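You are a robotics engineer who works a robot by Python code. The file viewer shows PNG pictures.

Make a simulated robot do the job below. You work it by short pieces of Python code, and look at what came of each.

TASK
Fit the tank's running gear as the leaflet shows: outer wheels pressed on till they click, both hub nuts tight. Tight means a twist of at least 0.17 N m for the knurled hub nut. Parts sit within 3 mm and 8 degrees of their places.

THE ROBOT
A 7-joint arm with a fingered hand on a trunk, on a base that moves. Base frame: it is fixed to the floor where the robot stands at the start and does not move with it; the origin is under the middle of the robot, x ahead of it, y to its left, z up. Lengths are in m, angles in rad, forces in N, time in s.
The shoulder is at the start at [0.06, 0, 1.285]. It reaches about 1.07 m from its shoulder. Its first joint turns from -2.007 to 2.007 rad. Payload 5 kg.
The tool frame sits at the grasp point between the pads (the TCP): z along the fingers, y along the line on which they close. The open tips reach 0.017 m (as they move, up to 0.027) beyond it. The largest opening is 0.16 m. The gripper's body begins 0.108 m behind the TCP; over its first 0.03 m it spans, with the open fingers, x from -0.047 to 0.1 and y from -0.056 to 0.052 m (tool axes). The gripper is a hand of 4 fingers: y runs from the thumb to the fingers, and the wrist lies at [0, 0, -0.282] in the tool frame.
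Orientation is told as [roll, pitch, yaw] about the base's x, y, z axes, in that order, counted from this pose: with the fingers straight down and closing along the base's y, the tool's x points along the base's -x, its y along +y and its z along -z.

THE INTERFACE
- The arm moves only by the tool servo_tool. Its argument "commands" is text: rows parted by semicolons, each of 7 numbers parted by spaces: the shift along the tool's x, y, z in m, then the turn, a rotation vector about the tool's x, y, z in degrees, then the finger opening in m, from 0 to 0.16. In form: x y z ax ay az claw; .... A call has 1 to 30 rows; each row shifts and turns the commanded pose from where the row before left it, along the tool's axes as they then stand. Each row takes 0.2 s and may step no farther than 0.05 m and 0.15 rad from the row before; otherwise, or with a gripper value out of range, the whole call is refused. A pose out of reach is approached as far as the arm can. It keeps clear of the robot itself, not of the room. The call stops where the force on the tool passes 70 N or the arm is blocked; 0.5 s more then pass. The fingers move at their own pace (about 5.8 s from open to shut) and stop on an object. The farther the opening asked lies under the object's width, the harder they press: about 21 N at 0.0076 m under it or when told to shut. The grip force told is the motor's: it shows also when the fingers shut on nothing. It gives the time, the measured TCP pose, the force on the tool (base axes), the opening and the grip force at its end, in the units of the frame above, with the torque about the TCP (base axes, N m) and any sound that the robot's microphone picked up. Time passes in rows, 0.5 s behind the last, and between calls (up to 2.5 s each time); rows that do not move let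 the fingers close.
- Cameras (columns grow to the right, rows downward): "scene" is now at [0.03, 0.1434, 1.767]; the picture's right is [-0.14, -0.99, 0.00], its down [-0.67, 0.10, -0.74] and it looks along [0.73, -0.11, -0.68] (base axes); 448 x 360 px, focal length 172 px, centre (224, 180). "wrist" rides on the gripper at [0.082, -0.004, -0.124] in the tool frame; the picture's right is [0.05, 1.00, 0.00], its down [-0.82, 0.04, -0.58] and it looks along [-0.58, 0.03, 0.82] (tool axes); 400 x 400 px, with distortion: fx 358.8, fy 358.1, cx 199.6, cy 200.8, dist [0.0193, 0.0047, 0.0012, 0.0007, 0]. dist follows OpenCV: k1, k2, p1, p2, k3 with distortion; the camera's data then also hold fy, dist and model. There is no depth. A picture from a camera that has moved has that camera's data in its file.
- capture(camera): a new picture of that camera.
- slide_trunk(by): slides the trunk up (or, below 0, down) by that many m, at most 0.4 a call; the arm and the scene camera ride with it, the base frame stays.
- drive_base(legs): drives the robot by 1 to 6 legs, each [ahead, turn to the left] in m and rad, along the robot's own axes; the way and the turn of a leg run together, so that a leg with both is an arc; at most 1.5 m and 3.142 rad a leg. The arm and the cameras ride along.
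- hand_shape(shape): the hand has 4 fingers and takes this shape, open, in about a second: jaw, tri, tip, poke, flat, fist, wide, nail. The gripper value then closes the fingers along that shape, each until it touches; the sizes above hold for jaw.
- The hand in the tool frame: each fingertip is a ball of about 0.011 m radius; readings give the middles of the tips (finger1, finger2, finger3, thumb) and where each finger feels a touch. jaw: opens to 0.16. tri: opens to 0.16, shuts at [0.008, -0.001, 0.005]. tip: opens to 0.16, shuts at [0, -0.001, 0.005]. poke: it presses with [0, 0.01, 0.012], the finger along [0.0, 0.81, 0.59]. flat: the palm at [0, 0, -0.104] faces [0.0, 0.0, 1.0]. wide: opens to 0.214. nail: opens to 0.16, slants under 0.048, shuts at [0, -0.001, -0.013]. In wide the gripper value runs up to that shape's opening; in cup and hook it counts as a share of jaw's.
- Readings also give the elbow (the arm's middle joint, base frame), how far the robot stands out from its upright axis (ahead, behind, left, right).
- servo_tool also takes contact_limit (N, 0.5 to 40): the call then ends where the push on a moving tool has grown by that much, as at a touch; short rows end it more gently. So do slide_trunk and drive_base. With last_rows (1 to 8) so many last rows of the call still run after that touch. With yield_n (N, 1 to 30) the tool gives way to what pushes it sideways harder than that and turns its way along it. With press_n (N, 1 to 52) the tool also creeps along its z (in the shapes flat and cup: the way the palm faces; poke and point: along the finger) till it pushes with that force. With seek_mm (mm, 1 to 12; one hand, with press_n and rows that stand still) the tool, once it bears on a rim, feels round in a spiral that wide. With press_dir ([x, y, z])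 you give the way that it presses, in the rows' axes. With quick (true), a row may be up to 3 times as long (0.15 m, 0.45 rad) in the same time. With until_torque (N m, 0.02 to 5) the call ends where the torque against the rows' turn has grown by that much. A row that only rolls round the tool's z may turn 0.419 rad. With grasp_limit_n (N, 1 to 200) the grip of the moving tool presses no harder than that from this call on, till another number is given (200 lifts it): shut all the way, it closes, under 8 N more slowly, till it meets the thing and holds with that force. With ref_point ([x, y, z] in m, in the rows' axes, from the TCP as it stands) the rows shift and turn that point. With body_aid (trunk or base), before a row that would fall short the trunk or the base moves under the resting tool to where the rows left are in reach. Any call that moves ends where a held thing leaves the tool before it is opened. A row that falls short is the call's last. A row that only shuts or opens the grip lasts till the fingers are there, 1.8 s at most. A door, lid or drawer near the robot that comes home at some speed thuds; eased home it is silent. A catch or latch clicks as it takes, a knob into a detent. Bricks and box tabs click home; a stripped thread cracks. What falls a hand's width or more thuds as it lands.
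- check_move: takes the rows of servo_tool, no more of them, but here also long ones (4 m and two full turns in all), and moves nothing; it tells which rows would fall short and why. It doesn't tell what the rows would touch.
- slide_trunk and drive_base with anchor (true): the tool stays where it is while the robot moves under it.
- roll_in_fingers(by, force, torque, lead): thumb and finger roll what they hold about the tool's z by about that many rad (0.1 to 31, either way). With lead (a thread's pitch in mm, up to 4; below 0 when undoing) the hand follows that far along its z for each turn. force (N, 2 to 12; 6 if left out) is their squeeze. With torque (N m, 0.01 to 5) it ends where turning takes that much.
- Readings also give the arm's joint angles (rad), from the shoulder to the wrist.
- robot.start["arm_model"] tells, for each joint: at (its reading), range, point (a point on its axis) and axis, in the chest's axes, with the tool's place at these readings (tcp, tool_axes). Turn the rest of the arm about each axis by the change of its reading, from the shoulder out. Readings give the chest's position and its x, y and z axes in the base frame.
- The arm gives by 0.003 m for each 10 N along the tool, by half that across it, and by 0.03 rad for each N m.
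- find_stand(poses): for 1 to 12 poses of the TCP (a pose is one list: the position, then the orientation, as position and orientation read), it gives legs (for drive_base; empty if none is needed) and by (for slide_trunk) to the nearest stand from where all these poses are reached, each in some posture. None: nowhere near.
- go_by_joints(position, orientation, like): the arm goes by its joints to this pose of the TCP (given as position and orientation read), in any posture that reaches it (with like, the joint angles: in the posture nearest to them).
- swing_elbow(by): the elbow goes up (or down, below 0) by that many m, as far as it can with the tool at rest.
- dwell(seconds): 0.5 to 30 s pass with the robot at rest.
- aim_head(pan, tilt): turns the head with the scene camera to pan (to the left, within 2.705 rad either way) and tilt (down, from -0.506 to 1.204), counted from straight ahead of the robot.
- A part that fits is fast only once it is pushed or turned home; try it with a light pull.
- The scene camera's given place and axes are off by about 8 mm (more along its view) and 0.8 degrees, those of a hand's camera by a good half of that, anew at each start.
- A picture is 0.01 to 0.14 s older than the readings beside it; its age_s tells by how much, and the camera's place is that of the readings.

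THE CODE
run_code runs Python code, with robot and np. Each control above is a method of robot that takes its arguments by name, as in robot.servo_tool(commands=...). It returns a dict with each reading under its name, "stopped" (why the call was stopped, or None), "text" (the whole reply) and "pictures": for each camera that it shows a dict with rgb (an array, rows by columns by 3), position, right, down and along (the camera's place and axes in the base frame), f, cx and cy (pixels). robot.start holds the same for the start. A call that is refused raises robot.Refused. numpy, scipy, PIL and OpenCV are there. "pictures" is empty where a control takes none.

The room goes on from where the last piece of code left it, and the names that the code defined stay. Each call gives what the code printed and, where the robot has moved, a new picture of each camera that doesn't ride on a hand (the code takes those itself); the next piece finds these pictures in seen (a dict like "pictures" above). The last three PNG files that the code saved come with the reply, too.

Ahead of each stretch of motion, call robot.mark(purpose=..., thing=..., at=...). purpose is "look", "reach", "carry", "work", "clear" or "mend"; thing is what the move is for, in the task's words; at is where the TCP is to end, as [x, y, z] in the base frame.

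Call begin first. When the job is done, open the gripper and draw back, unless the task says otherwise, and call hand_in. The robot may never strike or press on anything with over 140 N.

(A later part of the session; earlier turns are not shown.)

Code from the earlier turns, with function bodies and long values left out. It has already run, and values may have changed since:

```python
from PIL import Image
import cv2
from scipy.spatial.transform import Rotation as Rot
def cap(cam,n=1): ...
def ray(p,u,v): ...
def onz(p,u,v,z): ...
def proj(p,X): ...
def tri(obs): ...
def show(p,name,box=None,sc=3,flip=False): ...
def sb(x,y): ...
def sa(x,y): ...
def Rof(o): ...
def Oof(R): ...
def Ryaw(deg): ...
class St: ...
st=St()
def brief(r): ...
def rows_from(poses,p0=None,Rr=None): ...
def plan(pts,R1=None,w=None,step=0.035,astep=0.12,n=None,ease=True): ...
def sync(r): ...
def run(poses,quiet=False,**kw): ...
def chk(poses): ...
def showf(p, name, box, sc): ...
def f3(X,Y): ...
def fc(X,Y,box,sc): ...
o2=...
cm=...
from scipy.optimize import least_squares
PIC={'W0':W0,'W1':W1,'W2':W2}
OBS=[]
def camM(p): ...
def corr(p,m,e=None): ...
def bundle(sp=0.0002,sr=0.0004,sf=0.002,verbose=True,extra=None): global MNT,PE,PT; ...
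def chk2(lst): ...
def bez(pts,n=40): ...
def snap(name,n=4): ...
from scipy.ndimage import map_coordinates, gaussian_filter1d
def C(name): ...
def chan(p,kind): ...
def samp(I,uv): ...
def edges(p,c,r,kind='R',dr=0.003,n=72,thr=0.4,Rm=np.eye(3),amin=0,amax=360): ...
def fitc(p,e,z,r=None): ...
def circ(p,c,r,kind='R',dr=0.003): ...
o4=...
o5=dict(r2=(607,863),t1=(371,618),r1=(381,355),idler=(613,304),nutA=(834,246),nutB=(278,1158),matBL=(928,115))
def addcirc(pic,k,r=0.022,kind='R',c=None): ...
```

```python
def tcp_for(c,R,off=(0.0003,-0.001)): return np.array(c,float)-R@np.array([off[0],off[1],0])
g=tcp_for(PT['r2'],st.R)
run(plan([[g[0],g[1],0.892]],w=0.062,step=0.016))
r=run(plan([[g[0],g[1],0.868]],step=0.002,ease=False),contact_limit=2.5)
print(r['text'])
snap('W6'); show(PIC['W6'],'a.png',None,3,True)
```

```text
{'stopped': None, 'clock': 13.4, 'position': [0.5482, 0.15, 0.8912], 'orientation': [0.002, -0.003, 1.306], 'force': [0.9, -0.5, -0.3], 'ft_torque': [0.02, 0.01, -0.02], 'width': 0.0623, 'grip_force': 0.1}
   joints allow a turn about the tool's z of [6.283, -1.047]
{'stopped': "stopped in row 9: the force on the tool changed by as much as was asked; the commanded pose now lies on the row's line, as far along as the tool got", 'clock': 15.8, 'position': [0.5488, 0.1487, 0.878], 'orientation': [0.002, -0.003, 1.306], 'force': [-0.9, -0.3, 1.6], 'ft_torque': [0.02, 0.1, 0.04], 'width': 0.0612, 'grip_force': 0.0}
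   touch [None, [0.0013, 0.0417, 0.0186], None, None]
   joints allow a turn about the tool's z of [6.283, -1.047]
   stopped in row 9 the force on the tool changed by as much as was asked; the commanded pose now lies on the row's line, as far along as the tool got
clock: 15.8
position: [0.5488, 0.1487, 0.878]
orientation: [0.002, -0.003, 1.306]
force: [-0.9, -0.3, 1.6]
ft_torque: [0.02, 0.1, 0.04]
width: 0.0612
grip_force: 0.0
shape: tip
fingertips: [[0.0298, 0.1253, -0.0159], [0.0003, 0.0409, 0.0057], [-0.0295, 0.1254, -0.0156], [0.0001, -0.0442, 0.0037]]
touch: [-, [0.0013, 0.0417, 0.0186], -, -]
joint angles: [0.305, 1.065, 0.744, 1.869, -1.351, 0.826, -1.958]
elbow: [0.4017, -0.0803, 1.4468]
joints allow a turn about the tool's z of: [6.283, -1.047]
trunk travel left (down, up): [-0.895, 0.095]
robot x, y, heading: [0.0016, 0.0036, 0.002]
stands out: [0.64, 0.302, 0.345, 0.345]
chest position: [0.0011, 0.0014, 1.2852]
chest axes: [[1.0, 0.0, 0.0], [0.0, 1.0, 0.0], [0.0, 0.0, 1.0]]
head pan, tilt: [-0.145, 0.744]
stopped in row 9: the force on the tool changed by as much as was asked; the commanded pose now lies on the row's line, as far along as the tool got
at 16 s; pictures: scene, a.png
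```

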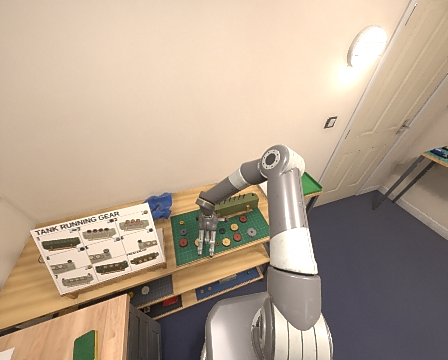

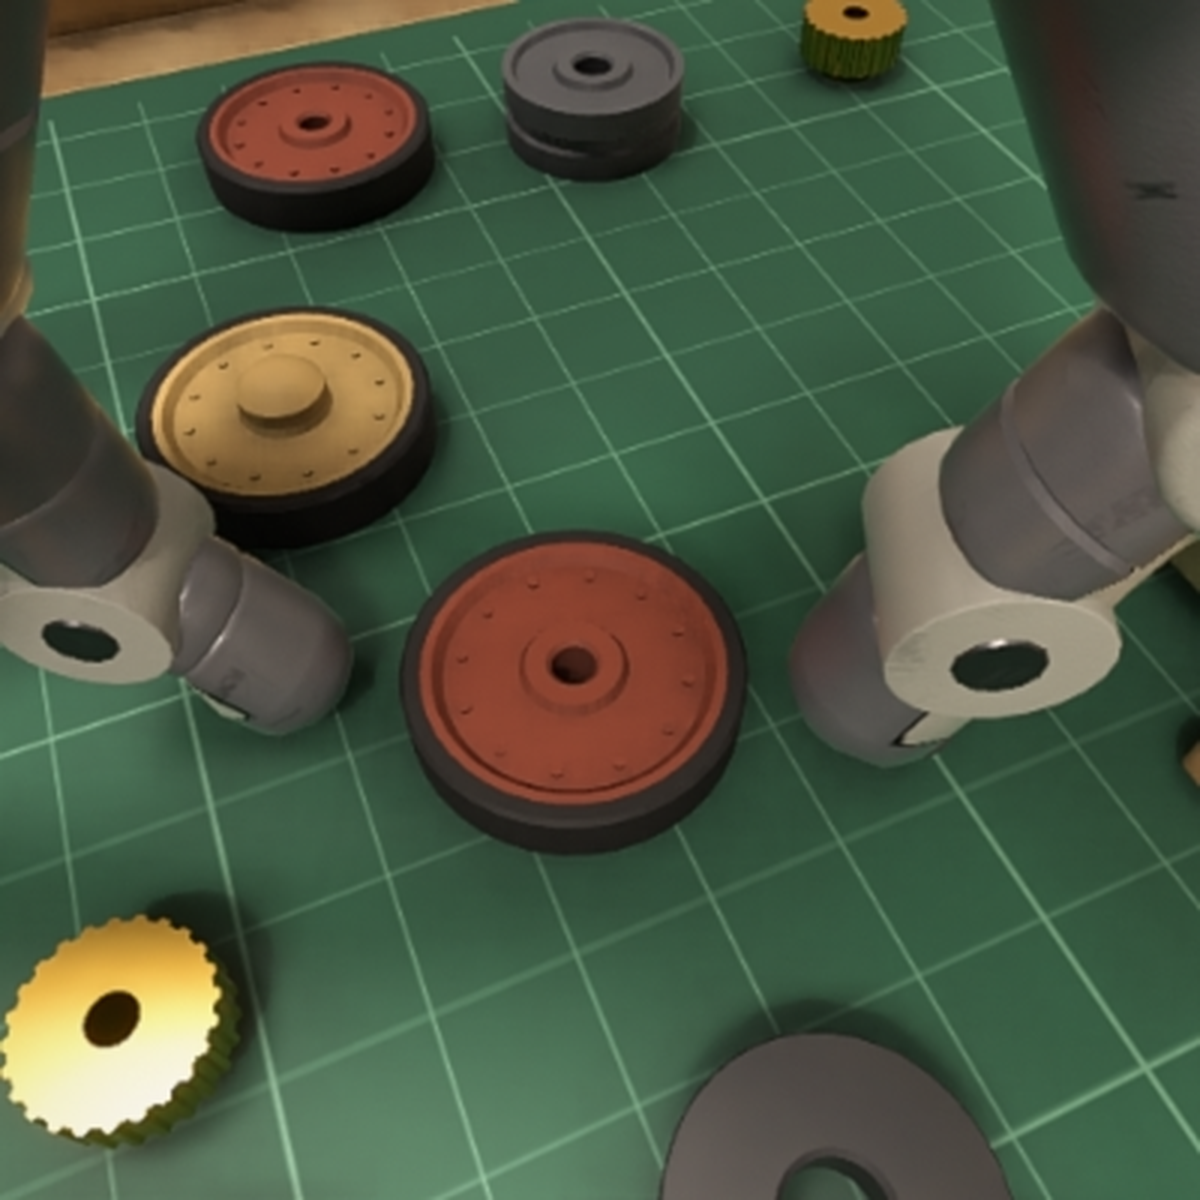

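```python
st.p=np.array([g[0],g[1],0.878]); st.R=Ryaw(75)
r=run([(st.p+[0,0,0.0003],st.R,0.0)]+[(st.p+[0,0,0.0003],st.R,0.0)]*3,grasp_limit_n=12)
print(r['fingertips'])
snap('W7'); show(PIC['W7'],'a.png',None,2,True)
```

```text
{'stopped': None, 'clock': 17.9, 'position': [0.549, 0.1487, 0.8776], 'orientation': [-0.001, -0.002, 1.307], 'force': [0.3, 0.2, 1.7], 'ft_torque': [0.01, -0.01, -0.01], 'width': 0.0443, 'grip_force': 11.5}
   mean force [0.57, 0.17, 1.03]
   touch [None, [-0.0008, 0.0253, 0.0072], None, [0.0018, -0.0242, 0.008]]
   joints allow a turn about the tool's z of [6.283, -1.047]
[[0.0301, 0.1023, 0.0021], [-0.0003, 0.0324, 0.0058], [-0.0304, 0.1037, 0.0007], [-0.0003, -0.0331, 0.0044]]
at 18 s; pictures: scene, a.png
```

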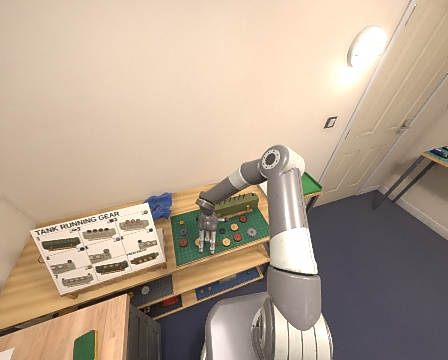

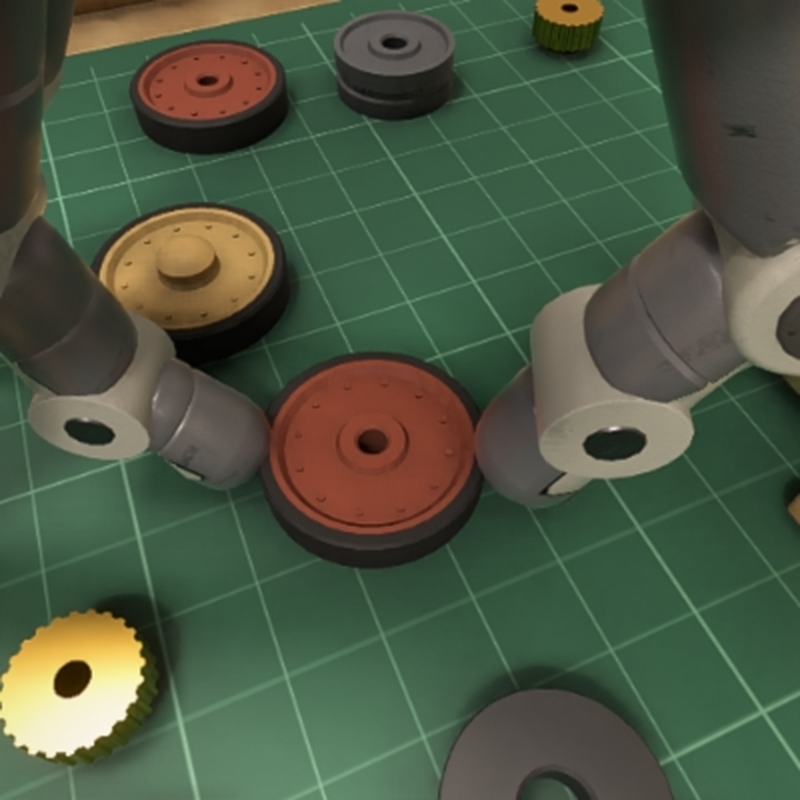

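```python
robot.mark(purpose='carry',thing='inner (red) road wheel',at=[0.705,0.094,0.977])
p0=st.p.copy()
ps=[(p0+[0,0,z],st.R,0.0) for z in (0.004,0.012,0.025,0.045,0.07,0.095,0.115)]
r=run(ps); print(r['fingertips'])
snap('W8'); show(PIC['W8'],'a.png',None,2,True)
```

```text
{'stopped': None, 'clock': 19.8, 'position': [0.5502, 0.1487, 0.9949], 'orientation': [-0.001, -0.004, 1.307], 'force': [0.3, 0.8, -1.1], 'ft_torque': [-0.02, 0.03, 0.01], 'width': 0.0441, 'grip_force': 11.7}
   touch [None, [-0.0011, 0.0255, 0.0069], None, [0.0001, -0.0241, 0.0082]]
   joints allow a turn about the tool's z of [6.283, -0.873]
[[0.0301, 0.0988, 0.0037], [-0.0003, 0.0324, 0.0058], [-0.0304, 0.1037, 0.0007], [-0.0003, -0.0331, 0.0044]]
at 20 s; pictures: scene, a.png
```

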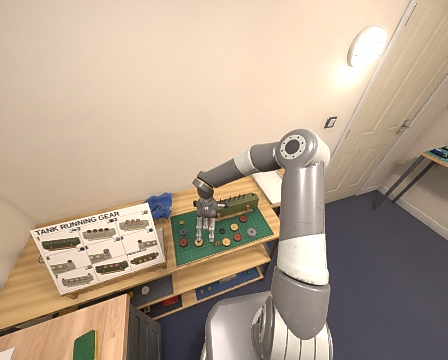

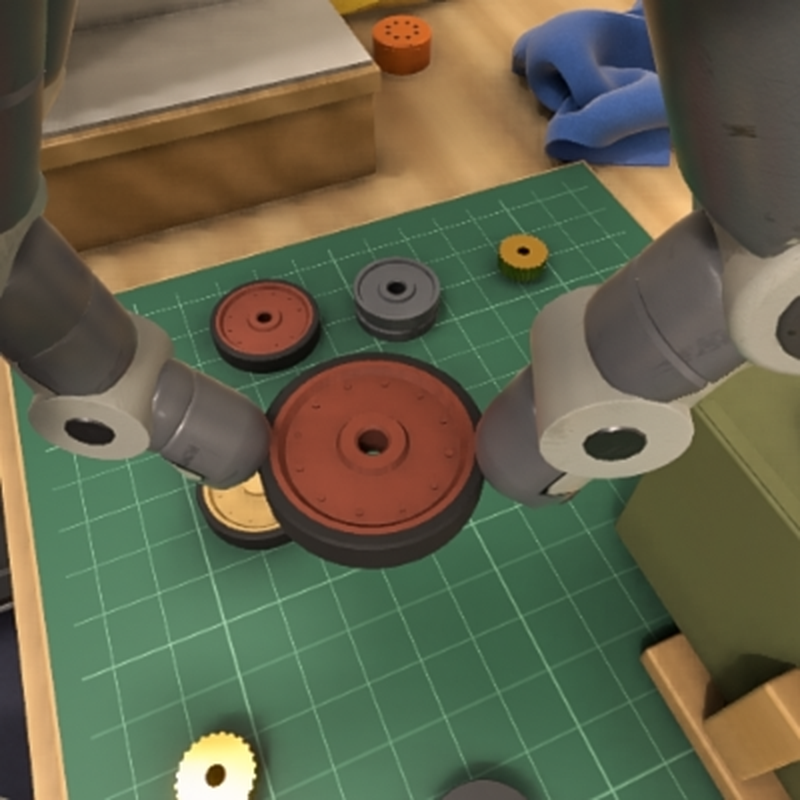

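```python
r=run(plan(bez([[0.56,0.147,1.055],[0.695,0.112,1.05]]),Ryaw(85),step=0.028)); print(r['fingertips'])
snap('W9',6); show(PIC['W9'],'a.png',None,3,True)
def uf(u,v,sc=3): return (400-u)*sc,(400-v)*sc
for k in ['p1','q1','p2','hexT','cFL']: print(k,uf(*proj(C('W9'),PT[k])))
```

```text
{'stopped': 'stopped in row 4: the held thing left the tool; the commanded pose is now the measured one', 'clock': 20.8, 'position': [0.6211, 0.1315, 1.0462], 'orientation': [0.005, 0.003, 1.405], 'force': [0.2, 0.9, -0.6], 'ft_torque': [-0.03, -0.01, 0.0], 'width': 0.0193, 'grip_force': 0.1}
   joints allow a turn about the tool's z of [6.283, -0.524]
   heard thud
   stopped in row 4 the held thing left the tool; the commanded pose is now the measured one
[[0.0296, 0.1211, -0.011], [-0.0003, 0.0185, 0.0058], [-0.0303, 0.1183, -0.0085], [0.0001, -0.0209, 0.0034]]
p1 (np.float64(1074.8877081749906), np.float64(991.4858291512514))
q1 (np.float64(1213.731935225691), np.float64(1169.2580922378686))
p2 (np.float64(1311.159130004647), np.float64(1414.076751482309))
hexT (np.float64(836.2569094127456), np.float64(704.2546589892017))
cFL (np.float64(648.5501312712145), np.float64(738.4034187581253))
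at 21 s; pictures: scene, a.png
```

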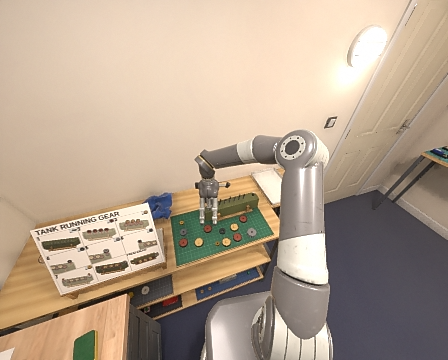

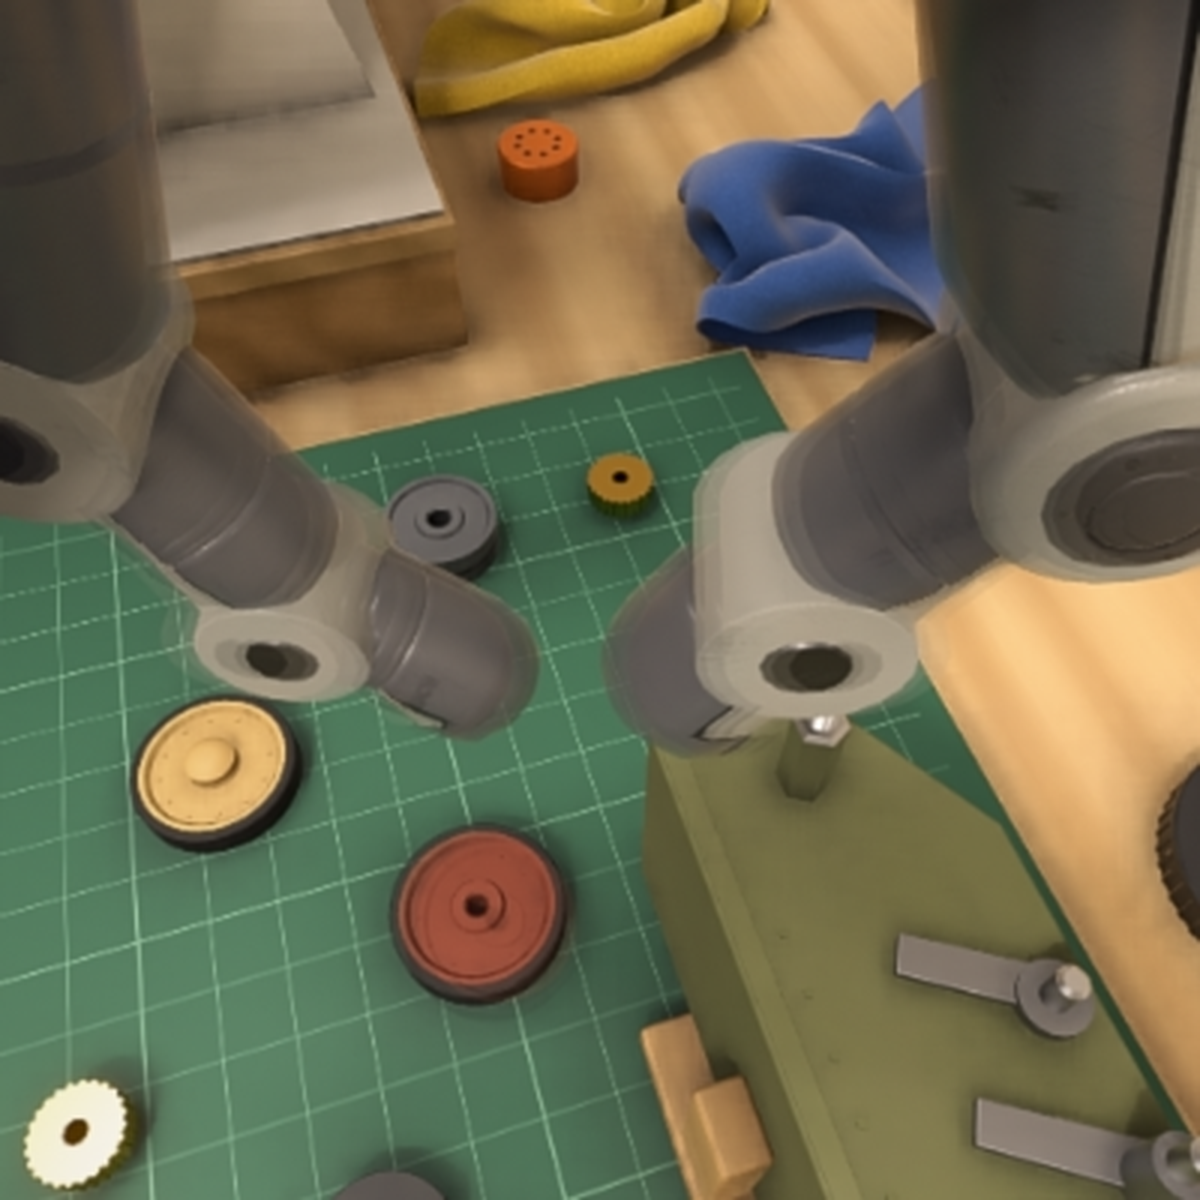

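```python
snap('W10',10); show(PIC['W10'],'a.png',None,3,True)
def ortho(p,c,half=0.035,n=600,Rm=np.eye(3)):
    t=(np.arange(n)+0.5)/n*2*half-half
    # picture up = +x, left = +y
    X=np.array(c)+np.stack([-np.repeat(t[:,None],n,1),-np.repeat(t[None],n,0),np.zeros((n,n))],-1)@Rm.T
    uv=proj(p,X.reshape(-1,3)).reshape(n,n,2).astype(np.float32)-0.5
    return cv2.remap(p['rgb'],uv[...,0],uv[...,1],cv2.INTER_CUBIC)
c=onz(C('W10'),*f3(477,906),0.872); c,rr,res,n=circ(C('W10'),c,0.022); print(c,rr,res,n)
Image.fromarray(np.hstack([ortho(C('W10'),c),ortho(C('W4'),PT['r2'])])).save('b.png')
```

```text
[0.5914 0.1591 0.872 ] 0.021880719202704815 5.544703014594664e-05 72
at 21 s; pictures: a.png, b.png
```

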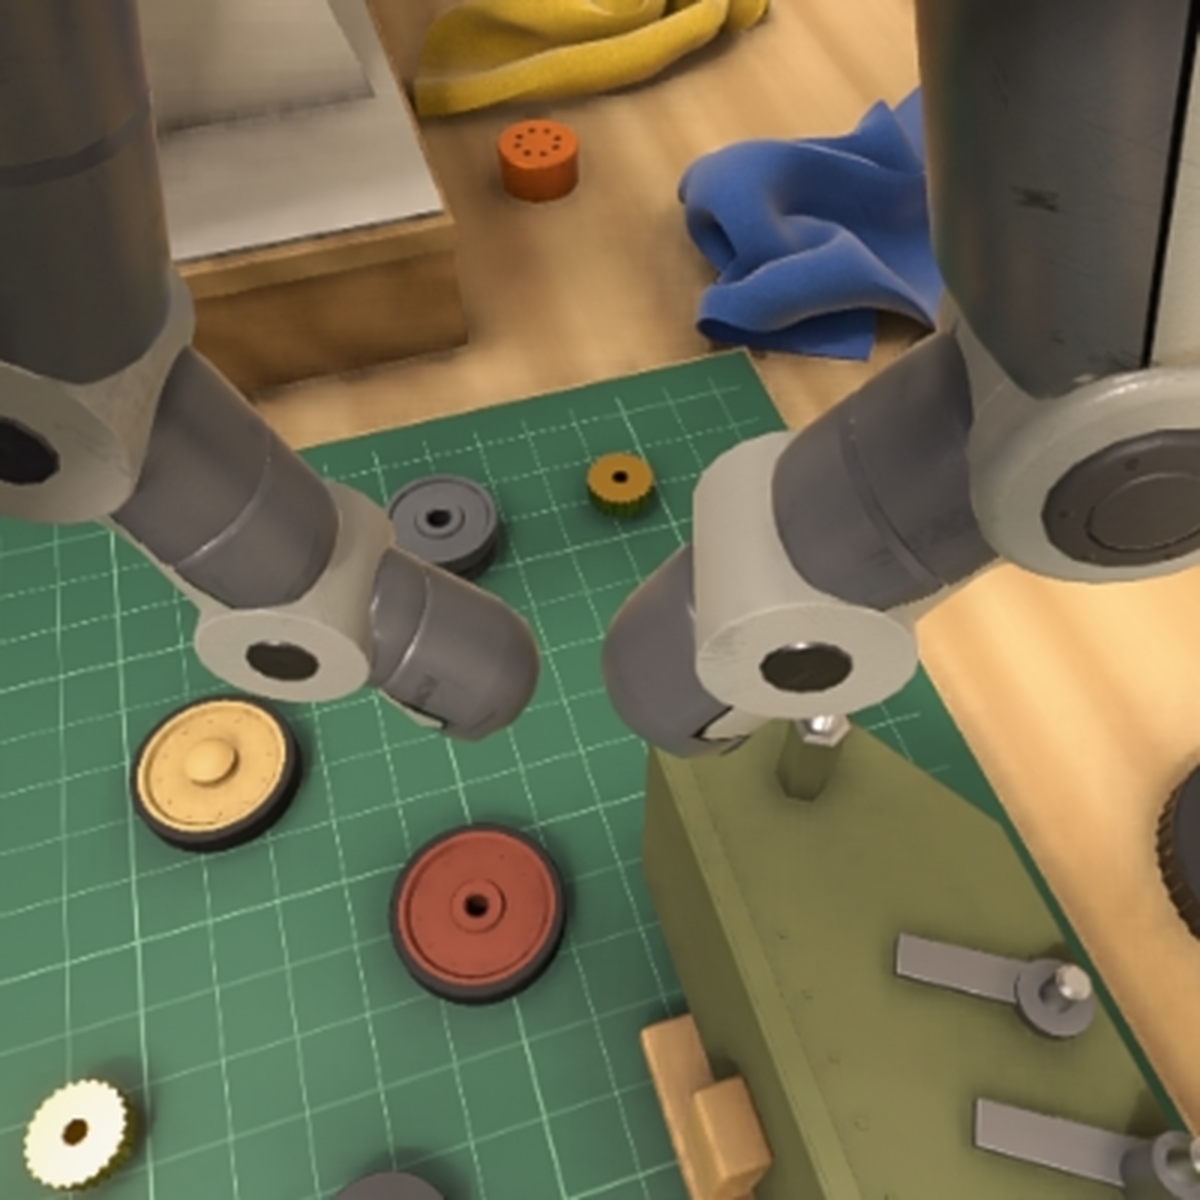

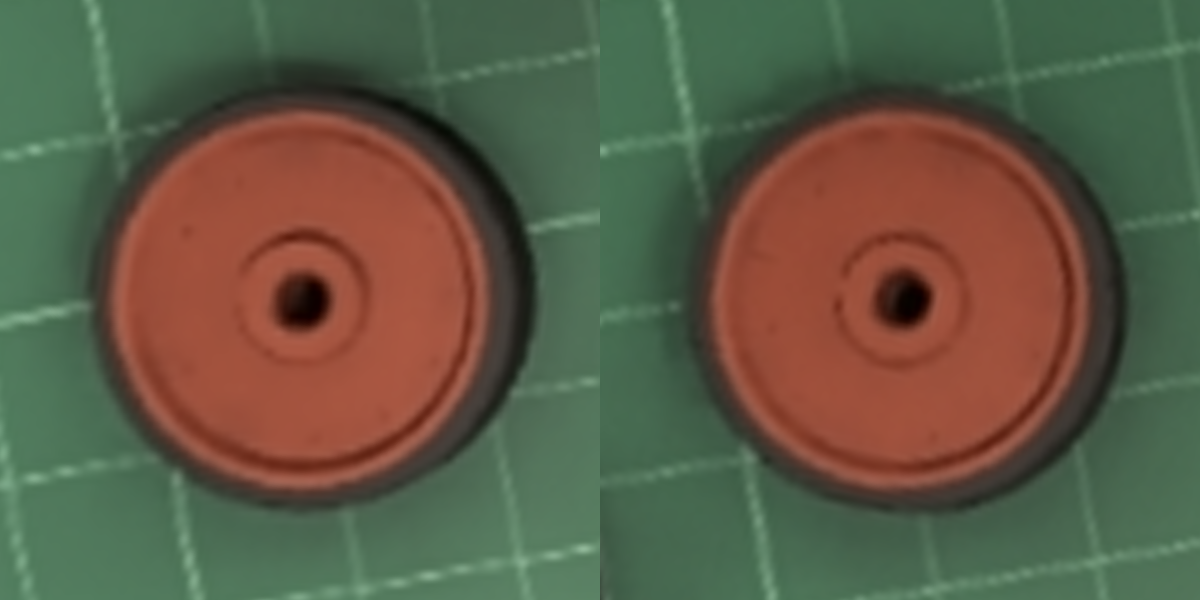

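```python
# mean camera pose in the tool frame
def toolcam():
    Ps=[];Ms=[]
    for k,p in PIC.items():
        if k=='W9': continue
        Ps.append(p['R'].T@(p['position']-p['tcp'])); Ms.append(p['R'].T@camM(p))
    return np.mean(Ps,0),Rot.from_matrix(np.array(Ms)).mean().as_matrix(),np.std(Ps,0)
TCp,TCM,sdv=toolcam(); print(TCp,sdv,TCM)
def T(name):
    q=dict(PIC[name]); q['position']=TCp; q['right'],q['down'],q['along']=TCM.T; return corr(q,MNT)
def fit3d(p,c,r,kind='R',dr=0.003):
    x=np.r_[c,0,0]
    for d in (dr,dr*.6):
        Rm=Rot.from_rotvec([x[3],x[4],0]).as_matrix()
        e=edges(p,x[:3],r,kind,d,n=120,Rm=Rm); D=np.array([ray(p,u,v)[1] for u,v in e]); o=np.array(p['position'])
        def f(x):
            n=Rot.from_rotvec([x[3],x[4],0]).apply([0,0,1]); Q=o+D*(((x[:3]-o)@n)/(D@n))[:,None]
            return np.linalg.norm(Q-x[:3],axis=1)-r
        s=least_squares(f,x,loss='cauchy',f_scale=0.0001,x_scale=[.001]*3+[.02]*2); x=s.x
    return x[:3],np.degrees(x[3:]),round(float(np.median(np.abs(s.fun))),5),len(e)
for k in ('W6','W7','W8'): print(k,fit3d(T(k),[0,-0.001,0.006],0.0218))
def onx(p,u,v,x):
    o,d=ray(p,u,v); return o+d*(x-o[0])/d[0]
print('thumb joint W6',onx(T('W6'),*f3(1000,665),0.013),onx(T('W6'),*f3(1120,640),0.013))
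print('thumb joints W10',onx(T('W10'),*f3(805,665),0.013),onx(T('W10'),*f3(1160,495),0.017),onx(T('W10'),*f3(970,510),0.017))
print('thumb j2 inner edge W7',onx(T('W7'),400-728/2,400-300/2,0.017))
def overlay(p,curves,name,sc=3,box=None):
    im=np.array(Image.fromarray(p['rgb']).rotate(180).resize((400*sc,400*sc),Image.BICUBIC))
    for X in curves:
        uv=np.atleast_2d(proj(p,X)); 
        for u,v in uv: cv2.circle(im,(int(round((400-u)*sc-.5)),int(round((400-v)*sc-.5))),1 if len(uv)>1 else 3,(0,255,255),-1)
    im=Image.fromarray(im)
    if box: im=im.crop([int(b*sc) for b in box])
    im.save(name)
def ring(c,r,n=60): 
    a=np.linspace(0,2*np.pi,n,endpoint=False); return np.array(c)+np.c_[r*np.cos(a),r*np.sin(a),0*a]
cw=fit3d(T('W8'),[0,-0.001,0.006],0.0218)[0]
overlay(T('W8'),[ring(cw,0.0245),ring(cw+[0,0,0.012],0.0245),[PIC['W8']['tips'][1]],[PIC['W8']['tips'][3]]],'a.png',7,(80,140,330,310))
```

```text
[ 0.0824 -0.0041 -0.1233] [0.001  0.0009 0.0005] [[ 0.0523 -0.8157 -0.5762]
 [ 0.9986  0.0431  0.0296]
 [ 0.0007 -0.5769  0.8168]]
W6 (array([-0.0009, -0.0014,  0.0071]), array([0.1622, 0.2693]), 3e-05, 120)
W7 (array([-0.0011,  0.0008,  0.0068]), array([-0.1905,  0.2177]), 5e-05, 111)
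W8 (array([-0.001 ,  0.0007,  0.0068]), array([-0.5128,  0.4303]), 5e-05, 111)
thumb joint W6 [ 0.013  -0.0516 -0.0178] [ 0.013  -0.0628 -0.0237]
thumb joints W10 [ 0.013  -0.0296 -0.0164] [ 0.017  -0.0542 -0.0523] [ 0.017  -0.0388 -0.0497]
thumb j2 inner edge W7 [ 0.017  -0.0465 -0.0576]
at 21 s; pictures: a.png
```

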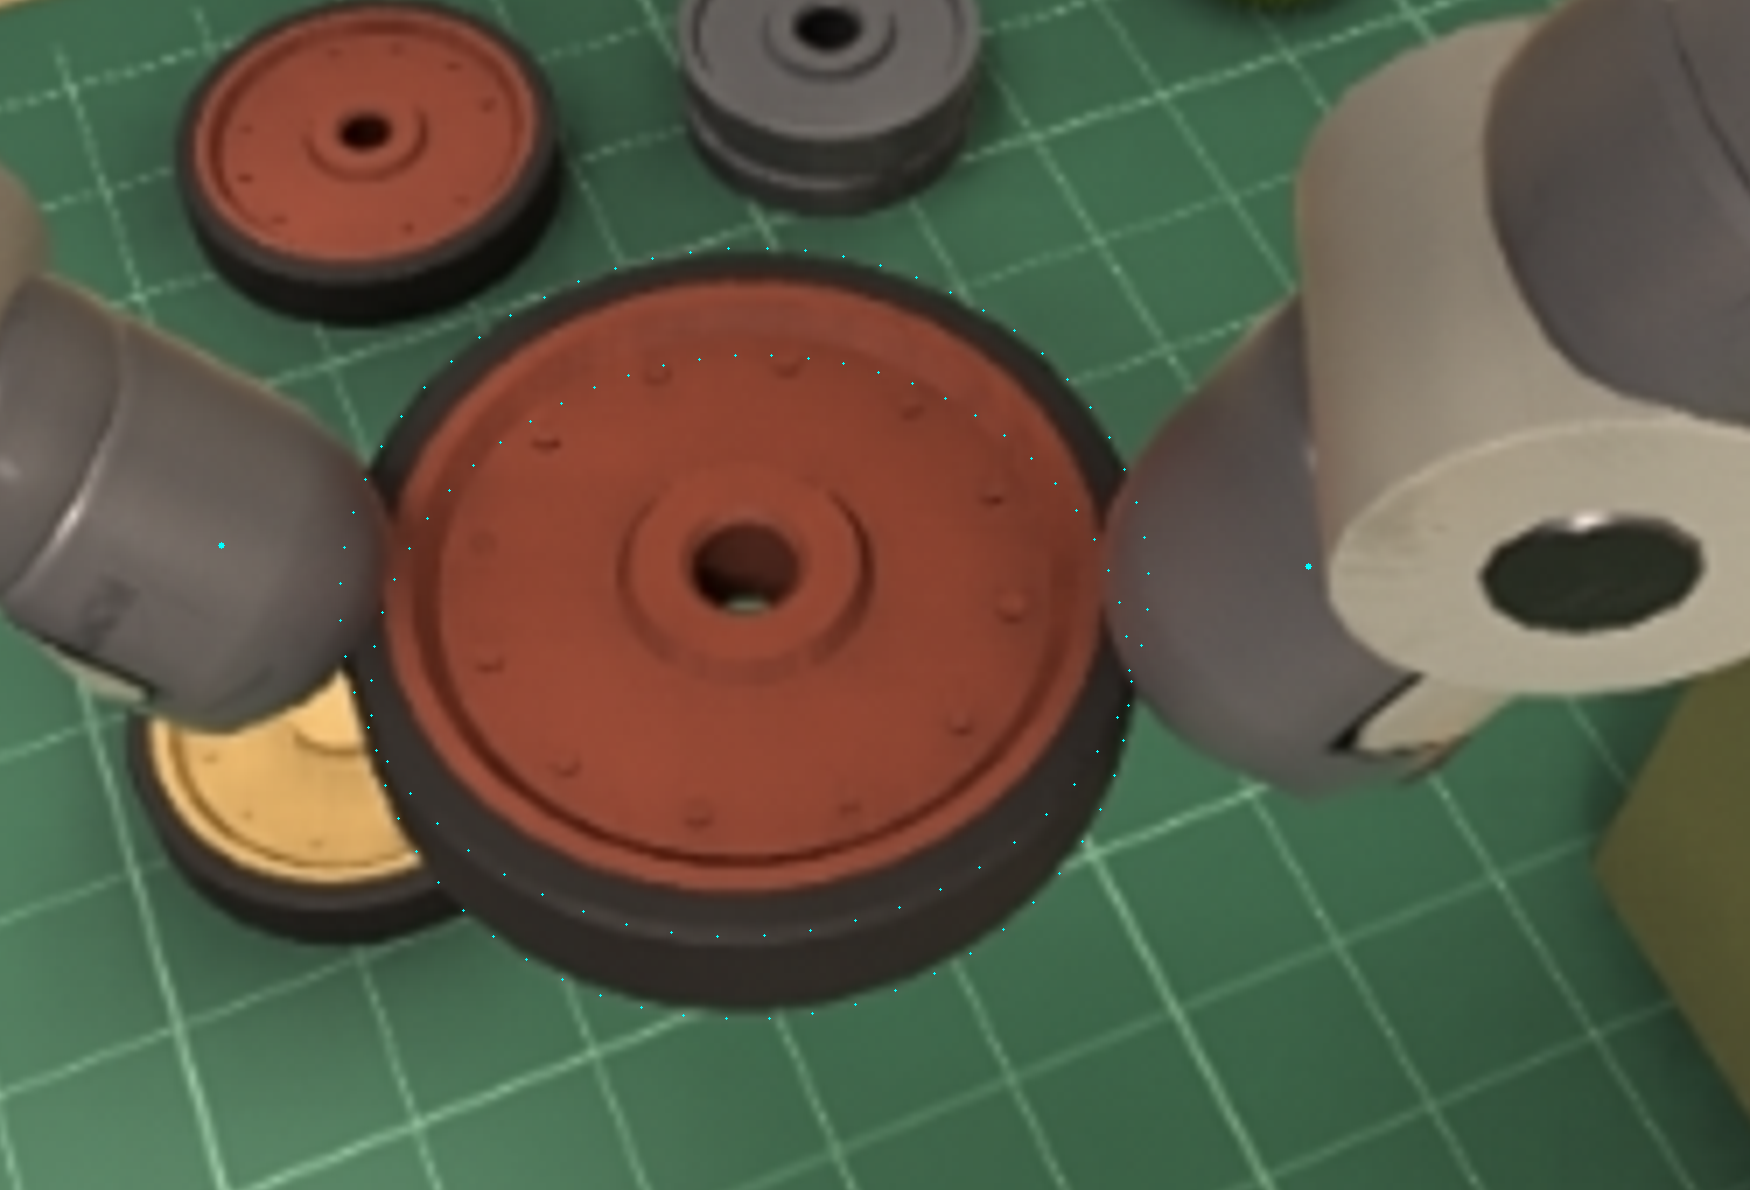

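```python
for k,v in dict(t1=None,idler=(439,518),nutA=(620,477),nutB=(75,1132),matBL=(744,351),cFL=(651,741)).items():
    if v: OBS.append(('W10',k,*f3(*v),0.5))
addcirc('W10','t1')
for k in('t1','r1','r2'): addcirc('W6',k)
for k,v in dict(idler=(591,65),nutA=(855,13),nutB=(111,1019)).items(): OBS.append(('W6',k,*f3(*v),0.4))
def zprior(m,X): return np.array([(X[k][2]-0.8718)/0.0005 for k in('r1','r2','r3','r4','t1','t2','t3')])
bundle(sp=0.0006,sr=0.001,extra=zprior,verbose=False); print(MNT)
c,rr,res,n=circ(C('W10'),[0.5914,0.1591,0.8718],0.022); print(c,rr)
Rg=Ryaw(27); g=tcp_for(c,Rg,(0,-0.0005))
robot.mark(purpose='mend',thing='dropped inner (red) road wheel',at=[g[0],g[1],0.877])
run(plan(bez([[g[0],g[1],1.05],[g[0],g[1],1.0]]),Rg,w=0.059,step=0.02,astep=0.11))
run(plan([[g[0],g[1],0.915]],step=0.022))
snap('W11'); show(PIC['W11'],'a.png',None,2,True)
print(circ(C('W11'),c,0.022),fit3d(T('W11'),[0,-0.001,0.043],0.0218))
```

```text
W10 t1 [0.5141 0.2138 0.8719] 0.0219 6e-05 72
W6 t1 [0.5137 0.2136 0.8719] 0.0218 5e-05 72
W6 r1 [0.525  0.2978 0.8718] 0.0218 8e-05 72
W6 r2 [0.5508 0.1503 0.872 ] 0.0218 2e-05 72
[-0.0043  0.0023  0.0009  0.0008 -0.0044  0.0122 -0.0002]
[0.5904 0.1588 0.8718] 0.021954240213942263
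{'stopped': None, 'clock': 23.7, 'position': [0.5875, 0.1585, 0.9999], 'orientation': [0.0, 0.002, 0.474], 'force': [0.3, 0.3, 0.0], 'ft_torque': [0.02, 0.01, -0.05], 'width': 0.059, 'grip_force': 0.1}
   joints allow a turn about the tool's z of [6.283, -1.571]
{'stopped': None, 'clock': 25.0, 'position': [0.5889, 0.159, 0.9167], 'orientation': [0.0, 0.004, 0.473], 'force': [0.0, 1.0, -0.4], 'ft_torque': [0.02, 0.03, 0.02], 'width': 0.059, 'grip_force': 0.0}
   joints allow a turn about the tool's z of [6.109, -1.745]
(array([0.5905, 0.1604, 0.8718]), np.float64(0.02190333055785258), np.float64(4.123387797136217e-05), 72) (array([-0.0018, -0.0003,  0.0434]), array([-0.0655,  0.2634]), 5e-05, 120)
at 25 s; pictures: scene, a.png
```

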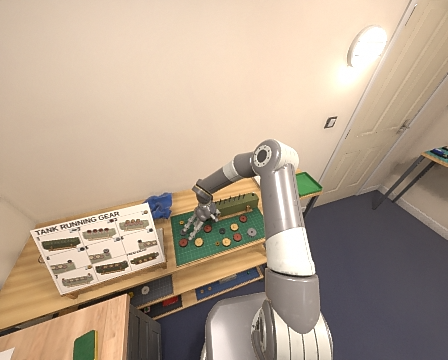

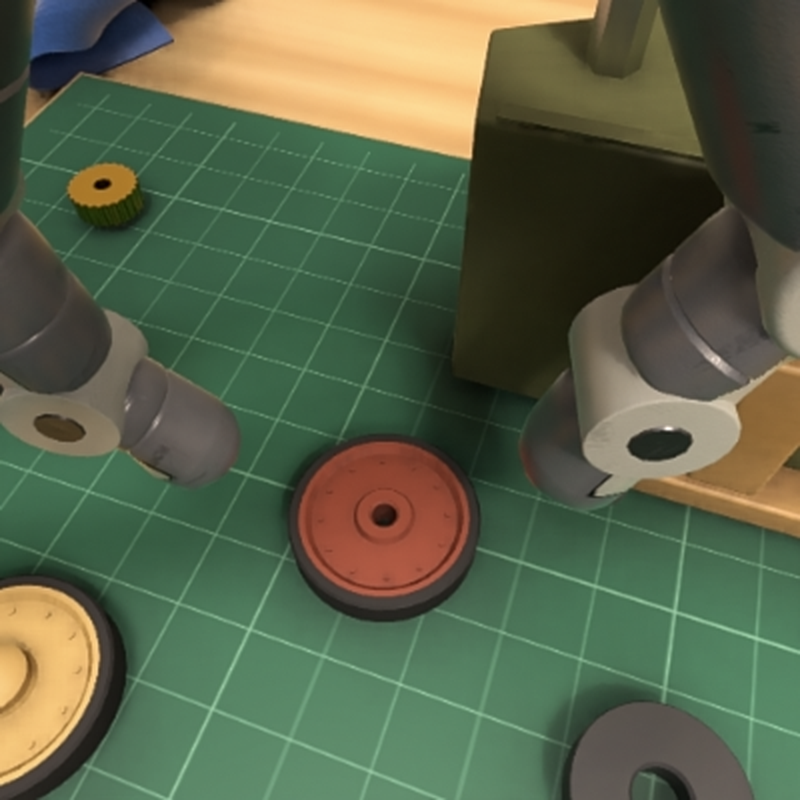

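```python
d=st.R@np.array([-0.0018,0,0])
r=run(plan([[st.p[0]+d[0],st.p[1]+d[1],0.878]],step=0.008),contact_limit=3)
r=run([(st.p,st.R,0.059)]*4,press_n=3); print(r['fingertips']); print(r['text'][-400:])
snap('W12'); show(PIC['W12'],'a.png',None,2,True)
print(fit3d(T('W12'),[0,-0.001,0.006],0.0218))
```

```text
{'stopped': "stopped in row 5: the force on the tool changed by as much as was asked; the commanded pose now lies on the row's line, as far along as the tool got", 'clock': 27.3, 'position': [0.5901, 0.1614, 0.879], 'orientation': [0.0, 0.002, 0.473], 'force': [0.6, 0.8, -0.9], 'ft_torque': [0.05, 0.01, 0.0], 'width': 0.0594, 'grip_force': 0.0}
   touch [None, [-0.0029, 0.0401, 0.0196], None, None]
   joints allow a turn about the tool's z of [5.934, -1.745]
   stopped in row 5 the force on the tool changed by as much as was asked; the commanded pose now lies on the row's line, as far along as the tool got
{'stopped': None, 'clock': 28.5, 'position': [0.5901, 0.1615, 0.8787], 'orientation': [0.002, 0.002, 0.474], 'force': [-0.3, 0.8, 3.9], 'ft_torque': [0.11, 0.05, 0.01], 'width': 0.0594, 'grip_force': 0.1}
   mean force [-0.01, 0.37, 2.99]
   touch [None, [-0.0008, 0.0399, 0.0177], None, None]
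   joints allow a turn about the tool's z of [5.934, -1.745]
[[0.0297, 0.1241, -0.0138], [0.0003, 0.0406, 0.0055], [-0.0297, 0.1253, -0.015], [0.0002, -0.0415, 0.0041]]
0.634, 1.723, -1.148, 0.808, -1.29]
elbow: [0.4099, -0.0457, 1.4464]
joints allow a turn about the tool's z of: [5.934, -1.745]
trunk travel left (down, up): [-0.895, 0.095]
robot x, y, heading: [0.0016, 0.0036, 0.002]
stands out: [0.657, 0.302, 0.345, 0.345]
chest position: [0.0, 0.0001, 1.2855]
chest axes: [[1.0, 0.0, 0.0001], [0.0, 1.0, 0.0], [-0.0001, 0.0, 1.0]]
head pan, tilt: [-0.145, 0.744]
(array([ 0.0001, -0.0007,  0.0061]), array([0.018 , 0.1479]), 5e-05, 120)
at 29 s; pictures: scene, a.png
```

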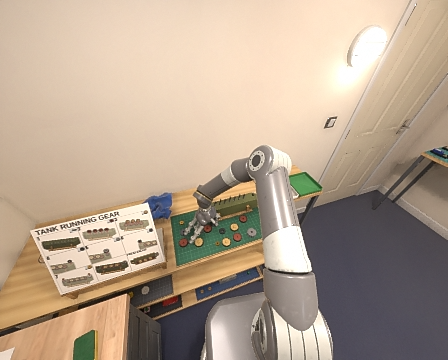

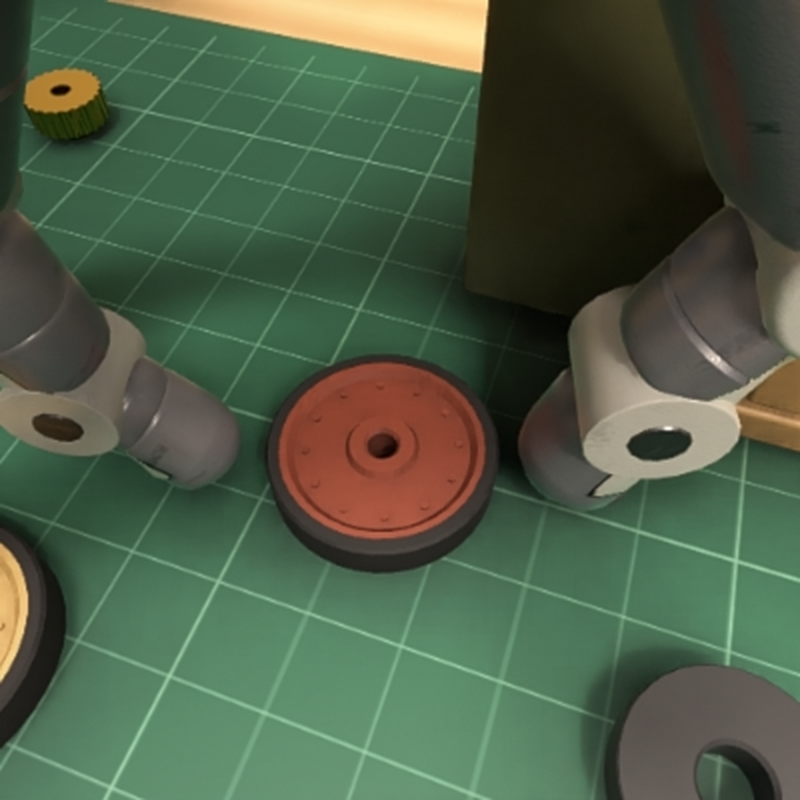

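```python
def rollx(R,deg): return R@Rot.from_rotvec([np.radians(deg),0,0]).as_matrix()
sync(st.last); st.R=Rg.copy()
piv=st.p+st.R@np.array([0,0.04,0.018]); R1=rollx(st.R,-1.3); p1=piv-R1@np.array([0,0.04,0.018])
r=run([(p1,R1,0.059)]*3,press_n=3); print(r['fingertips'])
snap('W12'); print(fit3d(T('W12'),[0,-0.001,0.006],0.0218))
```

```text
{'stopped': None, 'clock': 29.3, 'position': [0.5904, 0.1609, 0.8792], 'orientation': [0.018, -0.003, 0.473], 'force': [-0.1, -0.1, 2.9], 'ft_torque': [-0.16, -0.06, -0.01], 'width': 0.0597, 'grip_force': 0.1}
   mean force [-0.08, -0.42, 4.28]
   touch [None, None, None, [0.0007, -0.0486, 0.0187]]
   joints allow a turn about the tool's z of [5.934, -1.745]
[[0.0297, 0.1241, -0.0138], [0.0003, 0.0406, 0.0055], [-0.0297, 0.1253, -0.015], [0.0002, -0.0415, 0.0041]]
(array([ 0.0002, -0.0002,  0.0066]), array([1.0504, 0.3696]), 5e-05, 120)
at 29 s; pictures: scene
```

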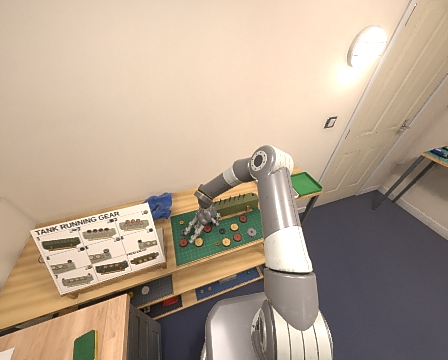

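```python
sync(st.last); st.R=R1
r=run([(st.p,Rg,0.059),(st.p,Rg,0.0),(st.p,Rg,0.0)],press_n=3,grasp_limit_n=5); print(r['fingertips'])
snap('W13'); print(fit3d(T('W13'),[0,-0.001,0.006],0.0218))
st.p=np.array(r['position']); p0=st.p.copy()
r=run([(p0+[0,0,z],st.R,0.0) for z in (0.004,0.011,0.019)]); print(r['fingertips'])
snap('W14'); print(fit3d(T('W14'),[0,-0.001,0.006],0.0218)); show(PIC['W14'],'a.png',None,2,True)
```

```text
{'stopped': None, 'clock': 31.2, 'position': [0.5905, 0.1594, 0.8785], 'orientation': [0.0, -0.003, 0.472], 'force': [1.6, -0.4, 3.4], 'ft_torque': [-0.07, -0.02, 0.0], 'width': 0.0452, 'grip_force': 5.3}
   mean force [0.07, -0.83, 3.15]
   touch [None, [0.0013, 0.0259, 0.01], None, [-0.001, -0.0313, 0.0114]]
   joints allow a turn about the tool's z of [5.934, -1.745]
[[0.03, 0.1086, -0.0028], [0.0, 0.0318, 0.007], [-0.0297, 0.1088, -0.0032], [0.0, -0.0362, 0.0032]]
(array([ 0.0003, -0.001 ,  0.0063]), array([0.0914, 0.3842]), 5e-05, 117)
{'stopped': None, 'clock': 32.3, 'position': [0.5902, 0.1603, 0.8964], 'orientation': [0.002, -0.001, 0.472], 'force': [-0.7, -0.6, 0.5], 'ft_torque': [0.03, 0.01, -0.01], 'width': 0.045, 'grip_force': 4.7}
   touch [None, [0.0008, 0.0236, 0.0078], None, [-0.0022, -0.0254, 0.0084]]
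   joints allow a turn about the tool's z of [6.109, -1.745]
[[0.0305, 0.1001, 0.003], [0.0, 0.0318, 0.007], [-0.0297, 0.1005, 0.0017], [-0.0001, -0.0349, 0.0036]]
(array([ 0.0003, -0.0006,  0.0064]), array([-0.0112,  0.4535]), 2e-05, 114)
at 32 s; pictures: scene, a.png
```

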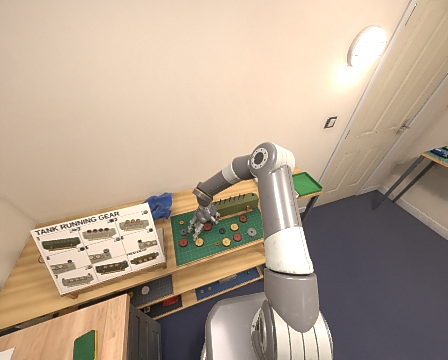

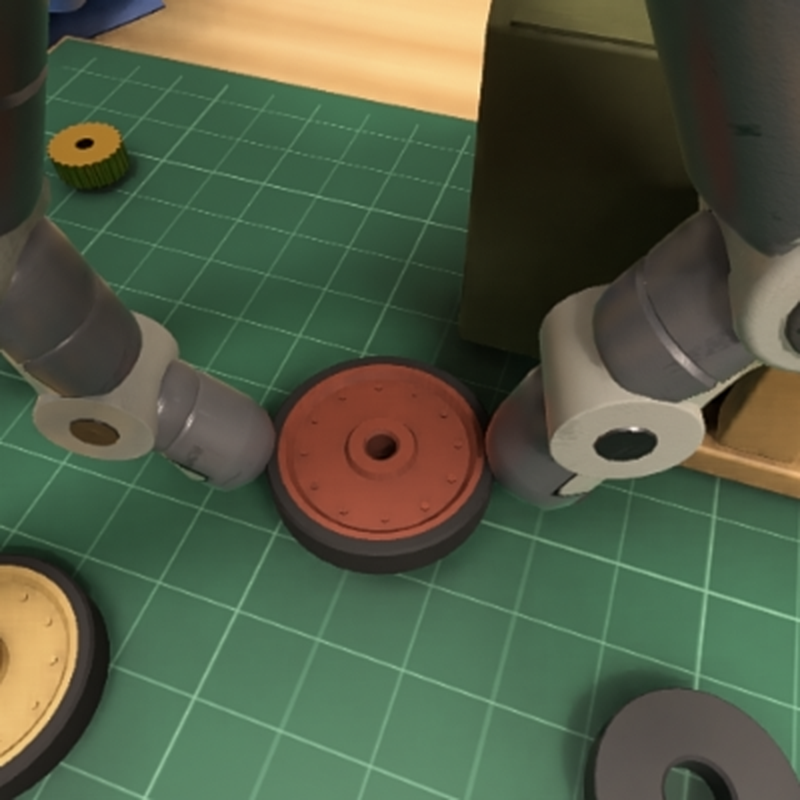

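```python
def inhand(name,r=0.0218,z=0.006,kind='R',n=3):
    snap(name,n); f=fit3d(T(name),[0,-0.001,z],r,kind); print('in hand',f); return f
for i in range(3): inhand('W14',n=6)
robot.mark(purpose='carry',thing='inner (red) road wheel',at=[0.705,0.094,0.977])
r=run(plan([[0.565,0.15,0.915]],Ryaw(40),step=0.01,astep=0.06)); print(r['fingertips'])
inhand('W15')
```

```text
in hand (array([ 0.0003, -0.0006,  0.0064]), array([0.063 , 0.4596]), 2e-05, 115)
in hand (array([ 0.0003, -0.0006,  0.0064]), array([0.0061, 0.4274]), 2e-05, 115)
in hand (array([ 0.0003, -0.0006,  0.0063]), array([0.0067, 0.5012]), 4e-05, 115)
{'stopped': None, 'clock': 33.5, 'position': [0.5646, 0.1502, 0.9147], 'orientation': [-0.001, -0.005, 0.695], 'force': [-0.4, 0.0, 0.3], 'ft_torque': [-0.01, -0.03, 0.01], 'width': 0.045, 'grip_force': 5.2}
   touch [None, [0.001, 0.0242, 0.0073], None, [-0.0024, -0.0261, 0.0079]]
   joints allow a turn about the tool's z of [6.283, -1.571]
[[0.0305, 0.1001, 0.003], [0.0, 0.0318, 0.007], [-0.0297, 0.1005, 0.0017], [-0.0001, -0.0349, 0.0036]]
in hand (array([ 0.0003, -0.0006,  0.0064]), array([0.0426, 0.4378]), 3e-05, 118)
at 33 s; pictures: scene
```

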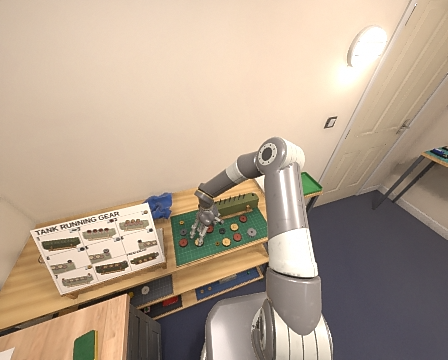

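```python
r=run(plan(bez([[0.545,0.14,0.97],[0.55,0.13,1.045],[0.62,0.125,1.04],[0.70,0.118,1.036]]),Ryaw(80),step=0.014,astep=0.06)); print(r['fingertips'])
inhand('W16',n=6); show(PIC['W16'],'a.png',None,3,True)
for k in ['p1','q1','p2','hexT','cFL']: print(k,np.round(uf(*proj(C('W16'),PT[k]))))
```

```text
{'stopped': None, 'clock': 37.5, 'position': [0.6998, 0.1188, 1.0352], 'orientation': [0.0, -0.001, 1.397], 'force': [0.2, -0.6, -0.8], 'ft_torque': [-0.03, 0.02, 0.02], 'width': 0.045, 'grip_force': 5.6}
   touch [None, [0.0016, 0.0242, 0.0081], None, [-0.0015, -0.0253, 0.0075]]
   joints allow a turn about the tool's z of [6.283, -0.349]
[[0.0305, 0.1001, 0.003], [0.0, 0.0318, 0.007], [-0.0297, 0.1005, 0.0017], [-0.0001, -0.0349, 0.0036]]
in hand (array([ 0.0003, -0.0006,  0.0064]), array([0.0774, 0.4012]), 2e-05, 119)
p1 [624. 962.]
q1 [ 694. 1140.]
p2 [ 768. 1390.]
hexT [398. 668.]
cFL [272. 712.]
at 37 s; pictures: scene, a.png
```

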